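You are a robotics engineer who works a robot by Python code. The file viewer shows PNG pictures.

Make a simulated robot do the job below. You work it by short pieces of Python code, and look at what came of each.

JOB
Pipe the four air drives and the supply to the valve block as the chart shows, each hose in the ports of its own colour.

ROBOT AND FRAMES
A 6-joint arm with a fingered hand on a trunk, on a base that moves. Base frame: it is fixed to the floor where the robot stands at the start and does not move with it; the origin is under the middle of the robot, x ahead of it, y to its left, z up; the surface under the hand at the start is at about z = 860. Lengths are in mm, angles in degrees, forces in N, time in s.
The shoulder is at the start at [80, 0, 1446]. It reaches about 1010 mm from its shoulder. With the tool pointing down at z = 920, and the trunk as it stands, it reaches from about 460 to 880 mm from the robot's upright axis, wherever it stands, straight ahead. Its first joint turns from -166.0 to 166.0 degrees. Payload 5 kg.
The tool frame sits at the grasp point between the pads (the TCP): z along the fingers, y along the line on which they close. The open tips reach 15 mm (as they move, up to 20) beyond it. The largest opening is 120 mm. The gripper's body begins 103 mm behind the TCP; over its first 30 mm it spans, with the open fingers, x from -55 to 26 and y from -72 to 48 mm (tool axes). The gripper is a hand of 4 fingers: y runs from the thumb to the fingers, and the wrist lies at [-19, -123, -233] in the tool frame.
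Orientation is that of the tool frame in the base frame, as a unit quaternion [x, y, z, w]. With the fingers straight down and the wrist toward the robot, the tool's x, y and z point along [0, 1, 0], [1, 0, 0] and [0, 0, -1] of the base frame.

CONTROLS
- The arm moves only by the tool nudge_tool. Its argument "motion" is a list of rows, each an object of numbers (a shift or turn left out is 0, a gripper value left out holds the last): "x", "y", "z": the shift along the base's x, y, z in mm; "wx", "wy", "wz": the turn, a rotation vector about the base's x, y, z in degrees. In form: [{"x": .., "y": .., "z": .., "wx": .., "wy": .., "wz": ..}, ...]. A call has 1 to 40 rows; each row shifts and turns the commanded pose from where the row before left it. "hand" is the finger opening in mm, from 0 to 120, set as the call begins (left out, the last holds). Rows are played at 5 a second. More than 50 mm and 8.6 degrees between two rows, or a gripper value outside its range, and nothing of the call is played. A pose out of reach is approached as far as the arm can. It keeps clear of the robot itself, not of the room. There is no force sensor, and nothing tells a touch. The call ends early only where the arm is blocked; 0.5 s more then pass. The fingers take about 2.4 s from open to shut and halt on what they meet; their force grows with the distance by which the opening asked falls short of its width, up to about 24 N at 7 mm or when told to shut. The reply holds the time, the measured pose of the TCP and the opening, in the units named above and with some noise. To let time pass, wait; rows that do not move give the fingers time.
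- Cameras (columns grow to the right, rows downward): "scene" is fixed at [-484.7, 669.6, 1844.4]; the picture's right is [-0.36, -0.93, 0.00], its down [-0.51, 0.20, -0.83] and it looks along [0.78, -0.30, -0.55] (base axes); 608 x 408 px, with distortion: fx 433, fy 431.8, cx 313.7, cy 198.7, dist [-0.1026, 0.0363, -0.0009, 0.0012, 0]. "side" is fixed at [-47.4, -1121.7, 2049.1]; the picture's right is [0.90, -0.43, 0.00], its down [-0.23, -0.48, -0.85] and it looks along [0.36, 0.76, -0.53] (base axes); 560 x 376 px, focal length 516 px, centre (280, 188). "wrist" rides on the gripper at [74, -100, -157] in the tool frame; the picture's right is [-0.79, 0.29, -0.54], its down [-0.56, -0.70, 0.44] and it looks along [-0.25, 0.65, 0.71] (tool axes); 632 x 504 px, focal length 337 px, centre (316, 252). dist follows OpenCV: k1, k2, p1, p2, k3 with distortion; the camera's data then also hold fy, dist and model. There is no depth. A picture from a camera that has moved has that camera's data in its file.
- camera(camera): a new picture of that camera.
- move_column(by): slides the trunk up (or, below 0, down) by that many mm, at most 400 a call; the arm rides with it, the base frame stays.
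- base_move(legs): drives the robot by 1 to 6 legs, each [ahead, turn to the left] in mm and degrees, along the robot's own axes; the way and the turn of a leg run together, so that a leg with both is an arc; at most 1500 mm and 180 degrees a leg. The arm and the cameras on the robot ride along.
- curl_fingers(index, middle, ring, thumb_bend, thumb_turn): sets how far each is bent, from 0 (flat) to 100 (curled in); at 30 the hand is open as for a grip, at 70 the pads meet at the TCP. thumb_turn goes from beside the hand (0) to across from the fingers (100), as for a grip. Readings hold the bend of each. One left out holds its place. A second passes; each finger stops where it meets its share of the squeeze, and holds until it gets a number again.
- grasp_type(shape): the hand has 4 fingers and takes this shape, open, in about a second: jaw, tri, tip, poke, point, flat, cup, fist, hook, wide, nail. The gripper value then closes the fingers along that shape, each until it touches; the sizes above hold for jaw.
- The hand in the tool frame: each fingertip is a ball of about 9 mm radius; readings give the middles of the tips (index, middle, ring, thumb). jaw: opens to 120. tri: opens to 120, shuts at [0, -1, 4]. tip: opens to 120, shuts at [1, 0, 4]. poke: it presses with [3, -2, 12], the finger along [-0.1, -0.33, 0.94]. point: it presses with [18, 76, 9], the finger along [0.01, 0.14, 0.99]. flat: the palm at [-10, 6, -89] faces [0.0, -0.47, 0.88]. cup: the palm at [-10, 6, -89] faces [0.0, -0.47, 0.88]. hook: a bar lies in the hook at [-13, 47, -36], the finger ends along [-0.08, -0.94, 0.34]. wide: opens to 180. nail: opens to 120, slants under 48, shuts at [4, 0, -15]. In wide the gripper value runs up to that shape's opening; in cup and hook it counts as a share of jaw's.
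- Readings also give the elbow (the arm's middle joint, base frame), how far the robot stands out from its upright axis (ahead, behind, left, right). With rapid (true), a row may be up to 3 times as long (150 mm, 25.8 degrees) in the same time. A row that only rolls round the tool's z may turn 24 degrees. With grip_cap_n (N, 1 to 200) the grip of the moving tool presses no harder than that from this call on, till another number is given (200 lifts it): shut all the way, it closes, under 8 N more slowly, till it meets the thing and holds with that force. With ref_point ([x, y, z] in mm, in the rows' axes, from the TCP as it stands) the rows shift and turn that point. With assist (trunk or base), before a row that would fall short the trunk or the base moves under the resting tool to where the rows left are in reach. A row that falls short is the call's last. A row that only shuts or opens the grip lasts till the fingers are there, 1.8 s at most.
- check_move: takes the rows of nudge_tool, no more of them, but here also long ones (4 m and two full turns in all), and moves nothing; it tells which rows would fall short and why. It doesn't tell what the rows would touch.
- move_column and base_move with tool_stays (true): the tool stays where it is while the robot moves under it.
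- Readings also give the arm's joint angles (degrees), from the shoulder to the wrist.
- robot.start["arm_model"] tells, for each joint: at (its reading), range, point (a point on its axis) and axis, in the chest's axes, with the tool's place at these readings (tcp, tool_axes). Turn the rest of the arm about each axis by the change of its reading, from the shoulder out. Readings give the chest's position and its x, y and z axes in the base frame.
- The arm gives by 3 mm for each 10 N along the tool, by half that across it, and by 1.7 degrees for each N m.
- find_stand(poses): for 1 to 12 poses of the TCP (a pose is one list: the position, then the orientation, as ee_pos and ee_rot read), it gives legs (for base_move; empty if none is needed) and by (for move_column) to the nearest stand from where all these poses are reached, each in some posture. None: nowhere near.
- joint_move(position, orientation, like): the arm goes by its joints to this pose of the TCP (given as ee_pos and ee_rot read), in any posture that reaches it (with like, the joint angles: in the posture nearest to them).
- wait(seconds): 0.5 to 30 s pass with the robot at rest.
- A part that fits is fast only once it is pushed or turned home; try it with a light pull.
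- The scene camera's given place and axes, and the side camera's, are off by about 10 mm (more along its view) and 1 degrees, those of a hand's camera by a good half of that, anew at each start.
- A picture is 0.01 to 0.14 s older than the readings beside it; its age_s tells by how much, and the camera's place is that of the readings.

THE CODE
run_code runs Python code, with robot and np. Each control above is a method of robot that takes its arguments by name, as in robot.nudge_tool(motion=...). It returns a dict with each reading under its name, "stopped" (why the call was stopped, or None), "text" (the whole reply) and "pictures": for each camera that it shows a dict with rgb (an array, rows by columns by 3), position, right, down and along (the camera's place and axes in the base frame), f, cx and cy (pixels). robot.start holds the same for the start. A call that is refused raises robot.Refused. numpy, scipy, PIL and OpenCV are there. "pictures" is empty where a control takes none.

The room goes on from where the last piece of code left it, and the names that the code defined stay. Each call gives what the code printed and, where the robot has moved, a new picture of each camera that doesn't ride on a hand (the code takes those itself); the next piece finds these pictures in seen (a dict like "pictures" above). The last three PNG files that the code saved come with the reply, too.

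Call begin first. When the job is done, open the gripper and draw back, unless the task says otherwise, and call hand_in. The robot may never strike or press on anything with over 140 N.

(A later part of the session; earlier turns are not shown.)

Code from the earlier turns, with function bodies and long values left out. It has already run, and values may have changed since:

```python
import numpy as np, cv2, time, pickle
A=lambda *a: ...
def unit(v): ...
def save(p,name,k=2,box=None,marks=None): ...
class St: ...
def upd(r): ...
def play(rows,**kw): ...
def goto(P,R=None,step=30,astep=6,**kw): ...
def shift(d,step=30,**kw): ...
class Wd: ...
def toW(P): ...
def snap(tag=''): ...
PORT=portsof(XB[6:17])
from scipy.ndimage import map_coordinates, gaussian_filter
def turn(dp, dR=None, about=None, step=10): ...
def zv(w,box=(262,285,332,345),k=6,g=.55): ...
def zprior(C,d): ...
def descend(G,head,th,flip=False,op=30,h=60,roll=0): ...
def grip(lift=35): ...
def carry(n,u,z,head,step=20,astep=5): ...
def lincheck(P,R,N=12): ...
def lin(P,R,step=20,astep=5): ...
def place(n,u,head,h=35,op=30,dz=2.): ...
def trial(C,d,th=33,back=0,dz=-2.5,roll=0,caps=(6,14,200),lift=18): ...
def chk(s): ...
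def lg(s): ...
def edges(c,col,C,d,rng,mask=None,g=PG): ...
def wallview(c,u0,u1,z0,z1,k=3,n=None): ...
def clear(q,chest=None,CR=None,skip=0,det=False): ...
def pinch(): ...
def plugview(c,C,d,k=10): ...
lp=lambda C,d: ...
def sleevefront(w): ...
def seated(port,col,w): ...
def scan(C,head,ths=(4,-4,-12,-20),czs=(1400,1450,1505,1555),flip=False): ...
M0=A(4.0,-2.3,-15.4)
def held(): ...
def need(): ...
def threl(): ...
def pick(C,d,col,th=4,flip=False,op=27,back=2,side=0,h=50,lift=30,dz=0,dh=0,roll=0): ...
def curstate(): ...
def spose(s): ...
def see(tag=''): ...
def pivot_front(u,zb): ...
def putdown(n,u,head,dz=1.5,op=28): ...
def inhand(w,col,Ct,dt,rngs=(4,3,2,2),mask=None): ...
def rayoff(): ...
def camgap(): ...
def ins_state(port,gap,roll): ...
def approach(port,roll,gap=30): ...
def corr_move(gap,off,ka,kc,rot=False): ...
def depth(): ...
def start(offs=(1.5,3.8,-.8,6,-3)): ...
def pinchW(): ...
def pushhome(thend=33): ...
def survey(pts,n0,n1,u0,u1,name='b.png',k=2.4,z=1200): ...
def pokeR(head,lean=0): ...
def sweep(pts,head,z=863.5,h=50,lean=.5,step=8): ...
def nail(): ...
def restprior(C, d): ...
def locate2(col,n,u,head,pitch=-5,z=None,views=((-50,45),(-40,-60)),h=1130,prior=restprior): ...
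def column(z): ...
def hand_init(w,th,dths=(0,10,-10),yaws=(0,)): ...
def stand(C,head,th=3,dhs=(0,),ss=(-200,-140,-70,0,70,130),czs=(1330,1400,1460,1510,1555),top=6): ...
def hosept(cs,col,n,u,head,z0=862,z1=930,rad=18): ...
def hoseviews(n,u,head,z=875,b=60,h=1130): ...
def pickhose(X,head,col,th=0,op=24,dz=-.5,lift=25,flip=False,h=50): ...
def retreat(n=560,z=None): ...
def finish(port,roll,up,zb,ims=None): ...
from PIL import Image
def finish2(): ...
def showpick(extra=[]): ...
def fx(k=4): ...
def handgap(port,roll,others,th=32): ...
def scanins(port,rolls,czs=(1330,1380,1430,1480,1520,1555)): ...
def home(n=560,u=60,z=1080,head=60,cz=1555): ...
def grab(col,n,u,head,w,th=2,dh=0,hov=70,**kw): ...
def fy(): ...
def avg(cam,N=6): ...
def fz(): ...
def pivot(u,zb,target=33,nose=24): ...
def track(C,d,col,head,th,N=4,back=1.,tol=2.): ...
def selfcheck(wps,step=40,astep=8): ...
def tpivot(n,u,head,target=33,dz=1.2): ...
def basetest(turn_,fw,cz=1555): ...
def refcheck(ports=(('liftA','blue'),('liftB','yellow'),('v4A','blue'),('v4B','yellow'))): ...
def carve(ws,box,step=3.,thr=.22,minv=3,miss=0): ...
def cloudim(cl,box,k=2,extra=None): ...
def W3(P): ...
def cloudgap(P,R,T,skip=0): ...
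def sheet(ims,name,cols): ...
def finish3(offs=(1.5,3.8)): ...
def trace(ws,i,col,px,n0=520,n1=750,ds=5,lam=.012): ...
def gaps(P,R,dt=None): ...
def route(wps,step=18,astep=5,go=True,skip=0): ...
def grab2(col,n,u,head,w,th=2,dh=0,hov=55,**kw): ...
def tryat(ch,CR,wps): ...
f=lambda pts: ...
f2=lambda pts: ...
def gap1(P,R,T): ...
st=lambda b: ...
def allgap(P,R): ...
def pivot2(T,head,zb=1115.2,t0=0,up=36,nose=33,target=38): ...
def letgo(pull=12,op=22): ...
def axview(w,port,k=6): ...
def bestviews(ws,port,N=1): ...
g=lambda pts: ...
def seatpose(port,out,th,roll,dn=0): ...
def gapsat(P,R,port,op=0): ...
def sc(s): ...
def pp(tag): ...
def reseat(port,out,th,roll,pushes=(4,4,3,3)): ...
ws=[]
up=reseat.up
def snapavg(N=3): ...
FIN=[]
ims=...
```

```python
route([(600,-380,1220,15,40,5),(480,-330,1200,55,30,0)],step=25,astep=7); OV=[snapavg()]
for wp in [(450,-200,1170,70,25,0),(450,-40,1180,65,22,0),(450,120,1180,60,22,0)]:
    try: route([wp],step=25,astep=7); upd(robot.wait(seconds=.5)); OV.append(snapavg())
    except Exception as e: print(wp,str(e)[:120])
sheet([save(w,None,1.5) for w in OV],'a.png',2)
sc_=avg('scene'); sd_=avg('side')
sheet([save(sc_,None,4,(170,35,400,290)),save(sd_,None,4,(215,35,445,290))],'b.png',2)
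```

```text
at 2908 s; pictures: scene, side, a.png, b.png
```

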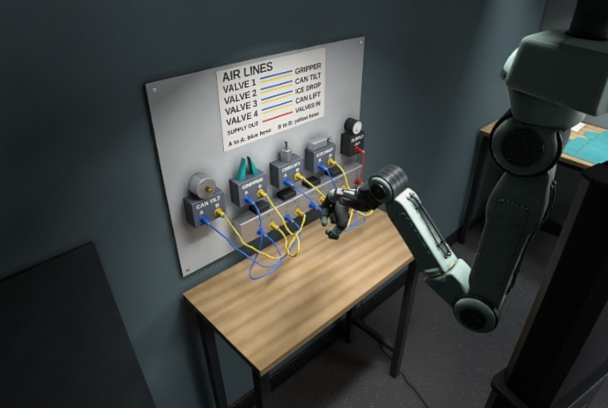

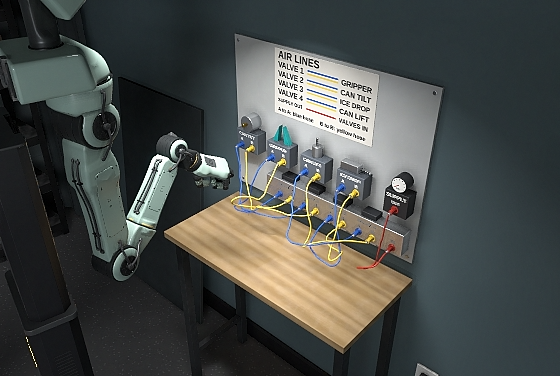

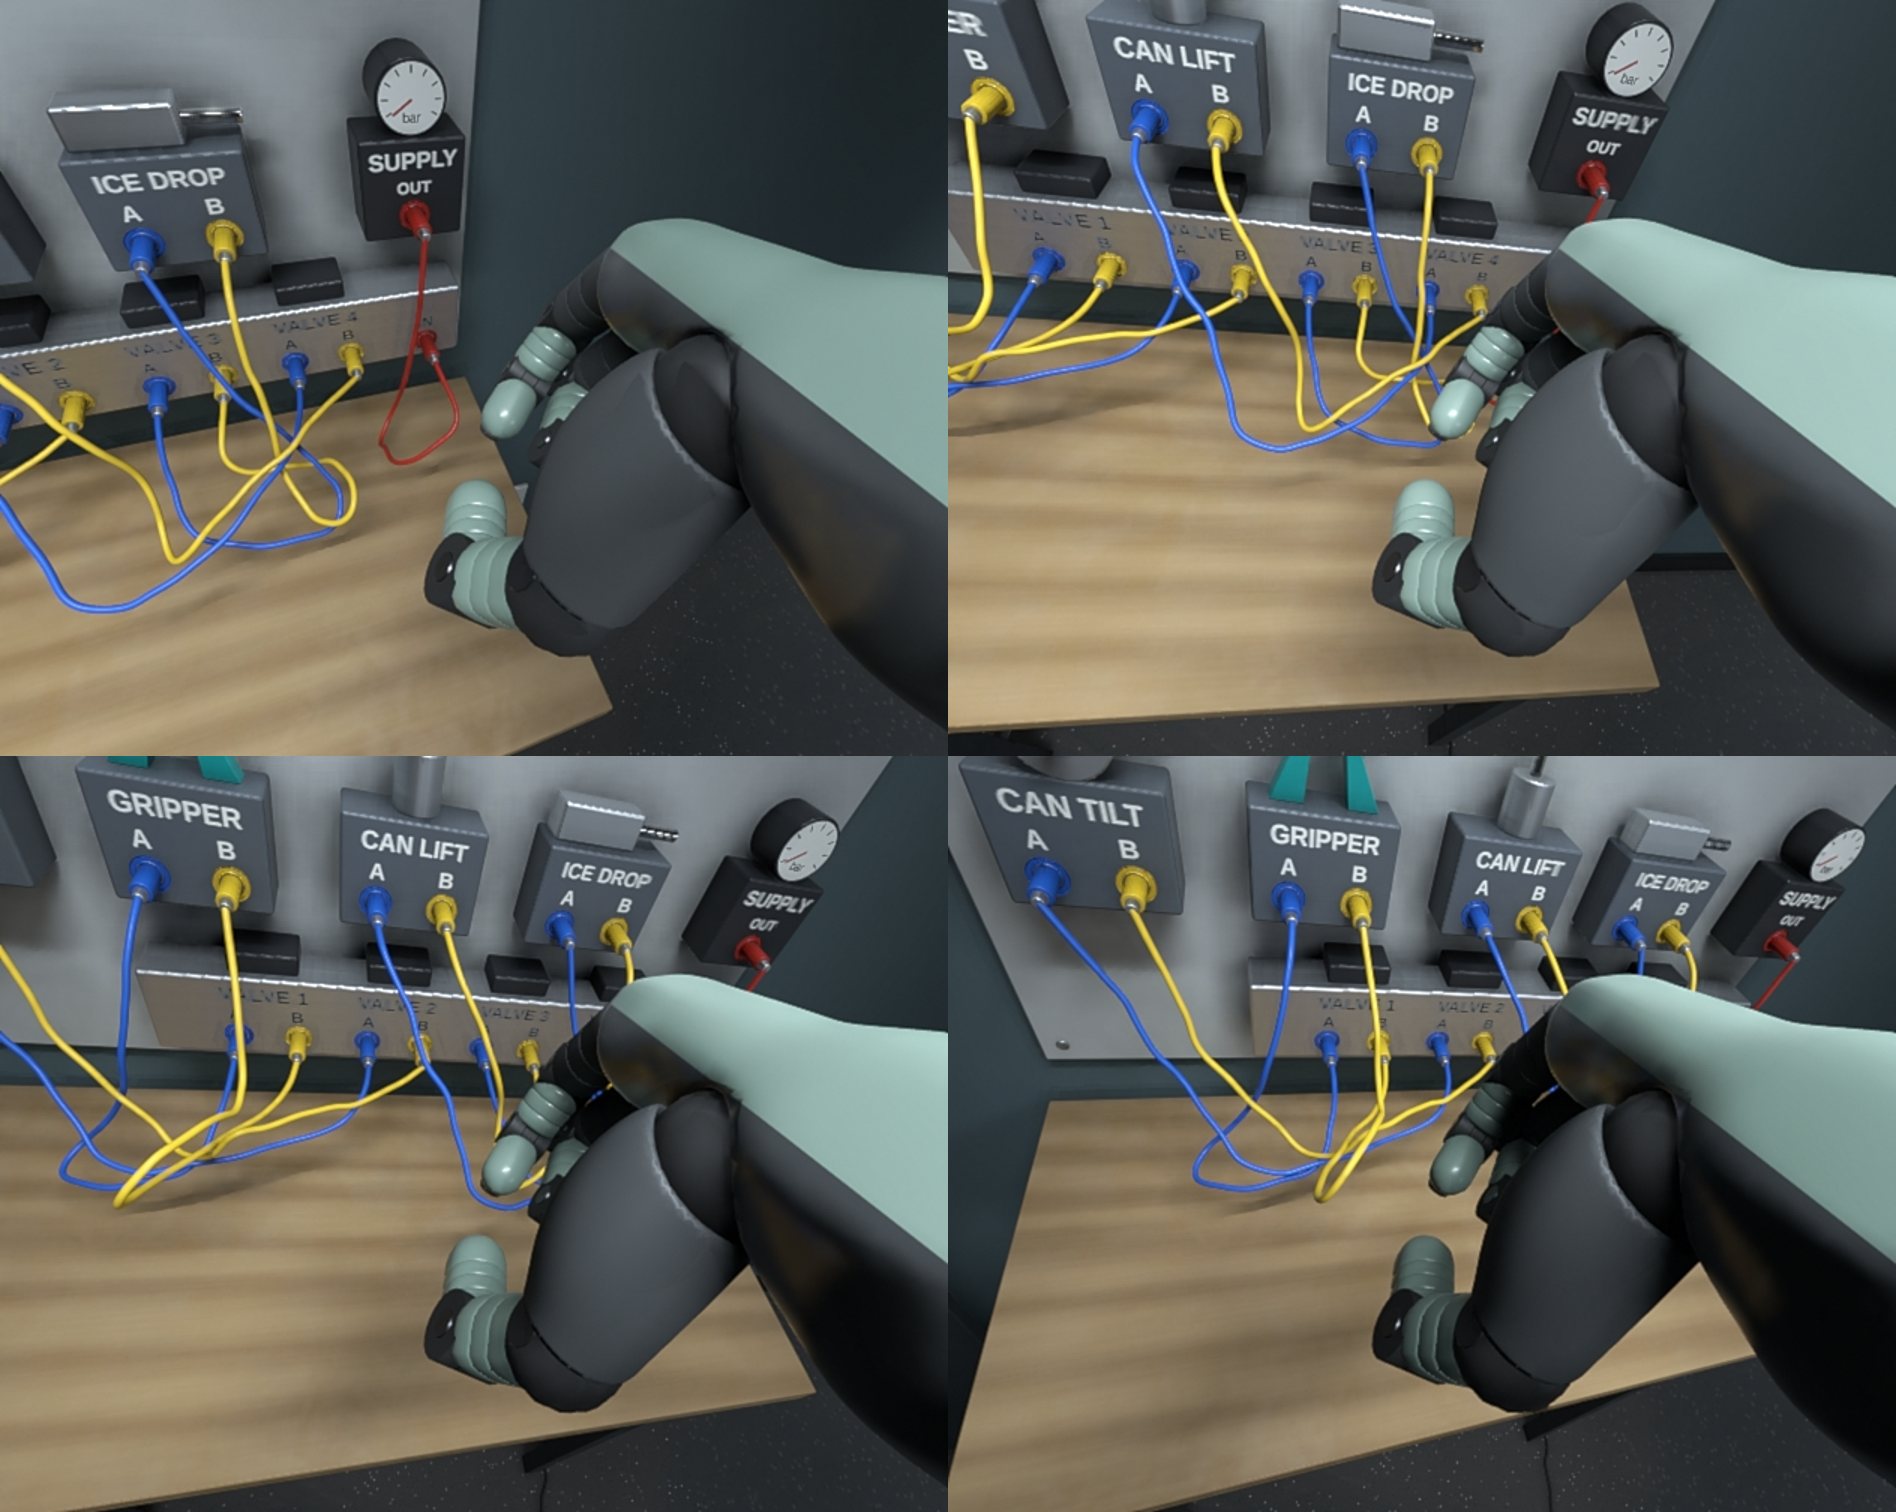

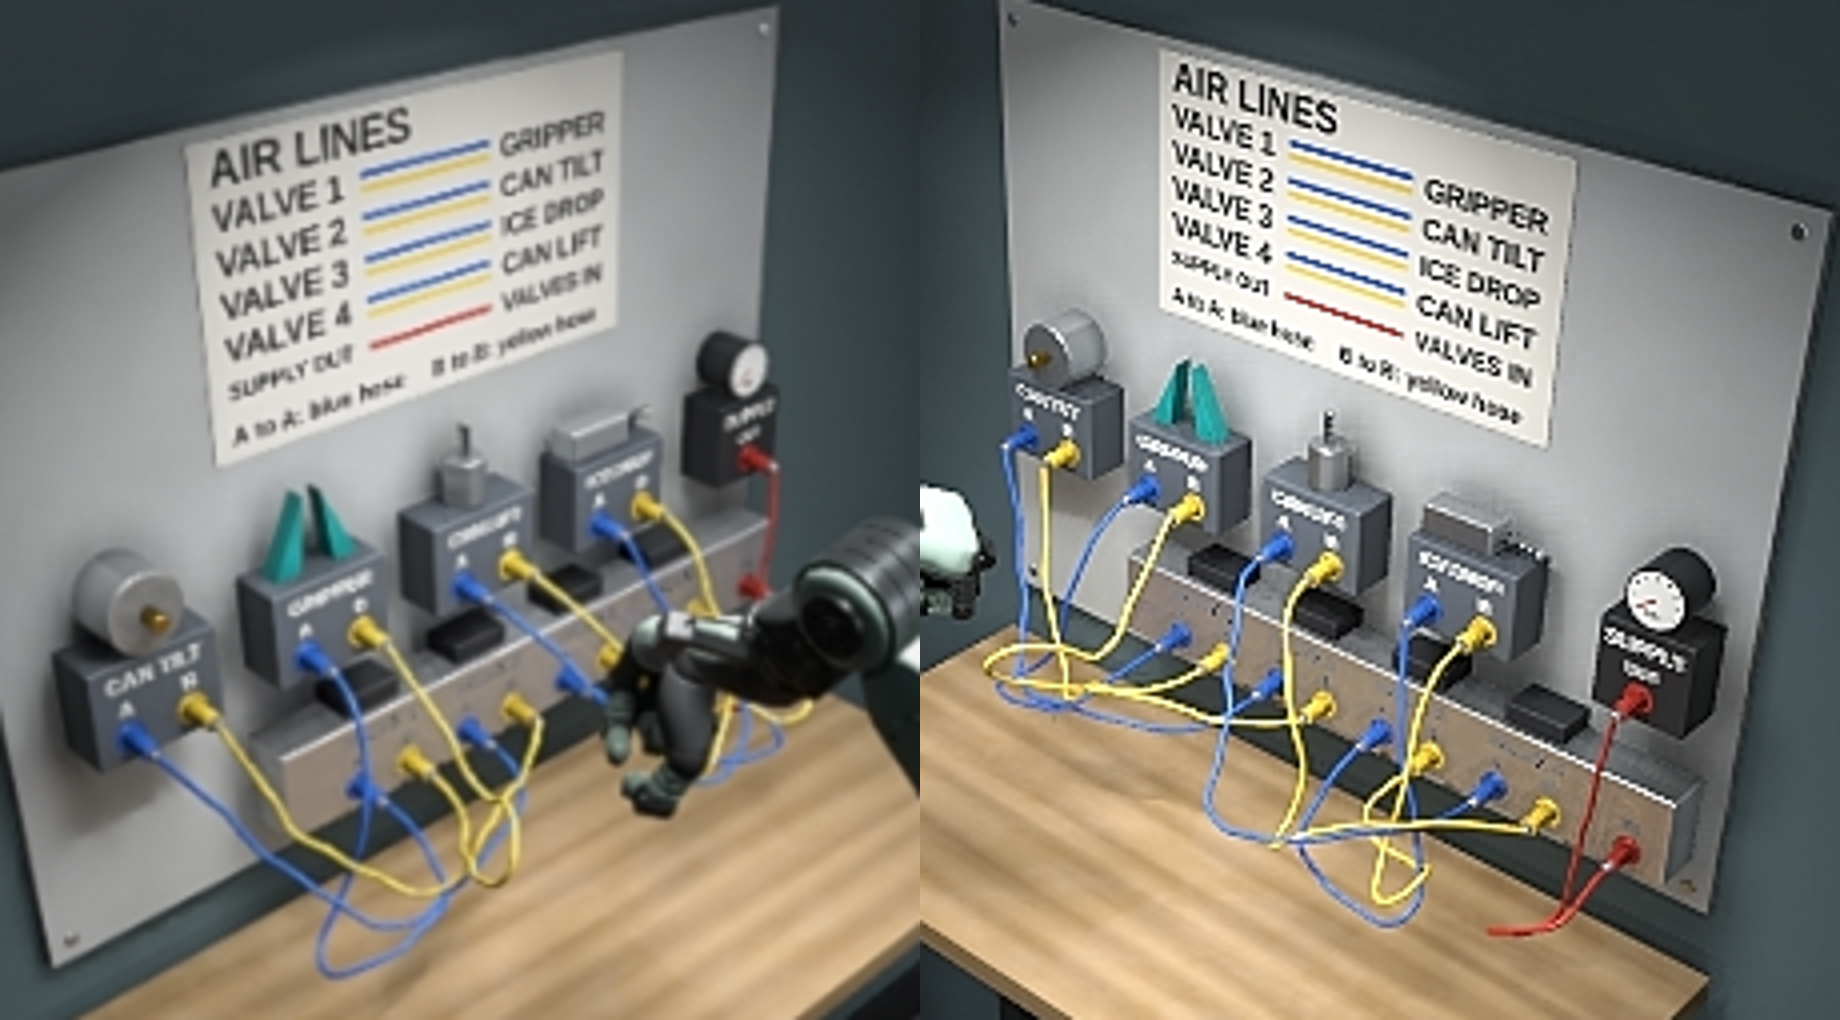

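```python
route([(450,160,1230,55,28,0)],step=20); play([{}],hand=70); upd(robot.wait(seconds=1.5)); wA=snapavg(); upd(robot.wait(seconds=15)); wB=snapavg()
print(curstate(),St.r['opening'],round(clear(St.q)),np.abs(gaussian_filter(wA['rgb'].astype(float)-wB['rgb'],(1,1,0))).max().round(1))
save(wB,'a.png',2)
```

```text
[ 450.43  160.61 1230.3    55.4    27.74    0.05] 70.6 276 10.4
at 2930 s; pictures: scene, side, a.png
```

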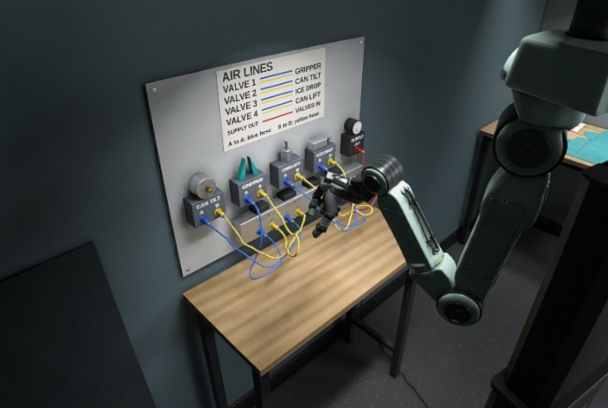

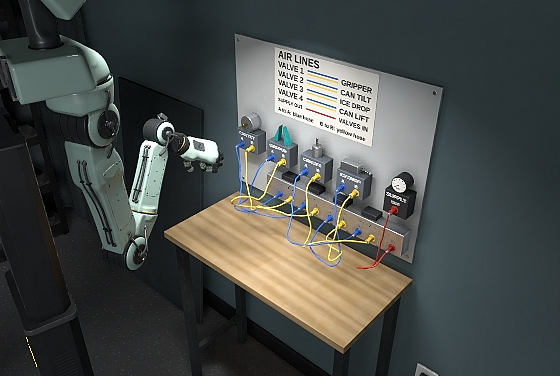

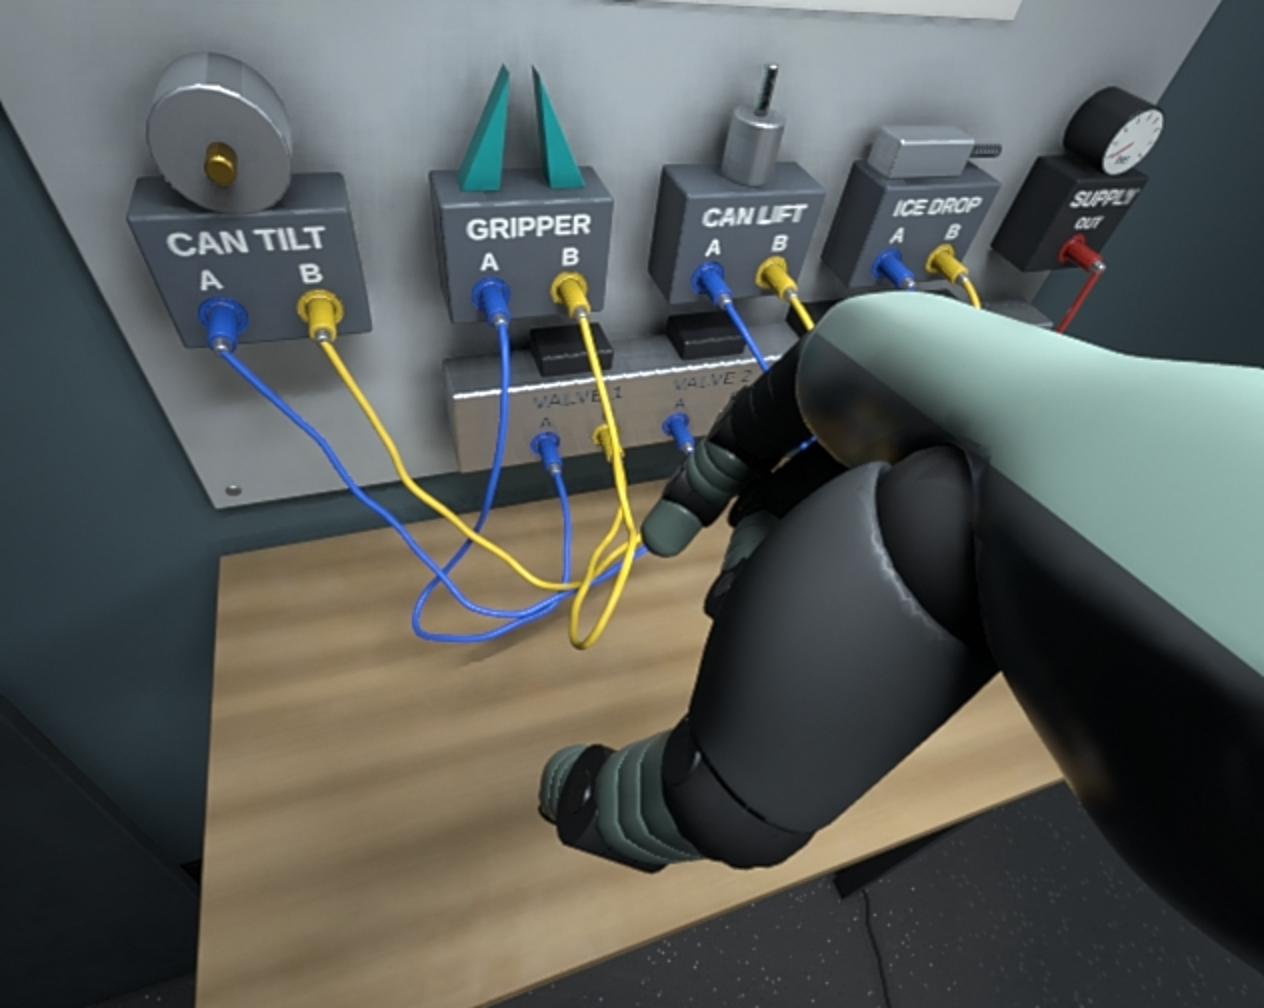

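Request:
hand_in()

```text
Handed in.
```

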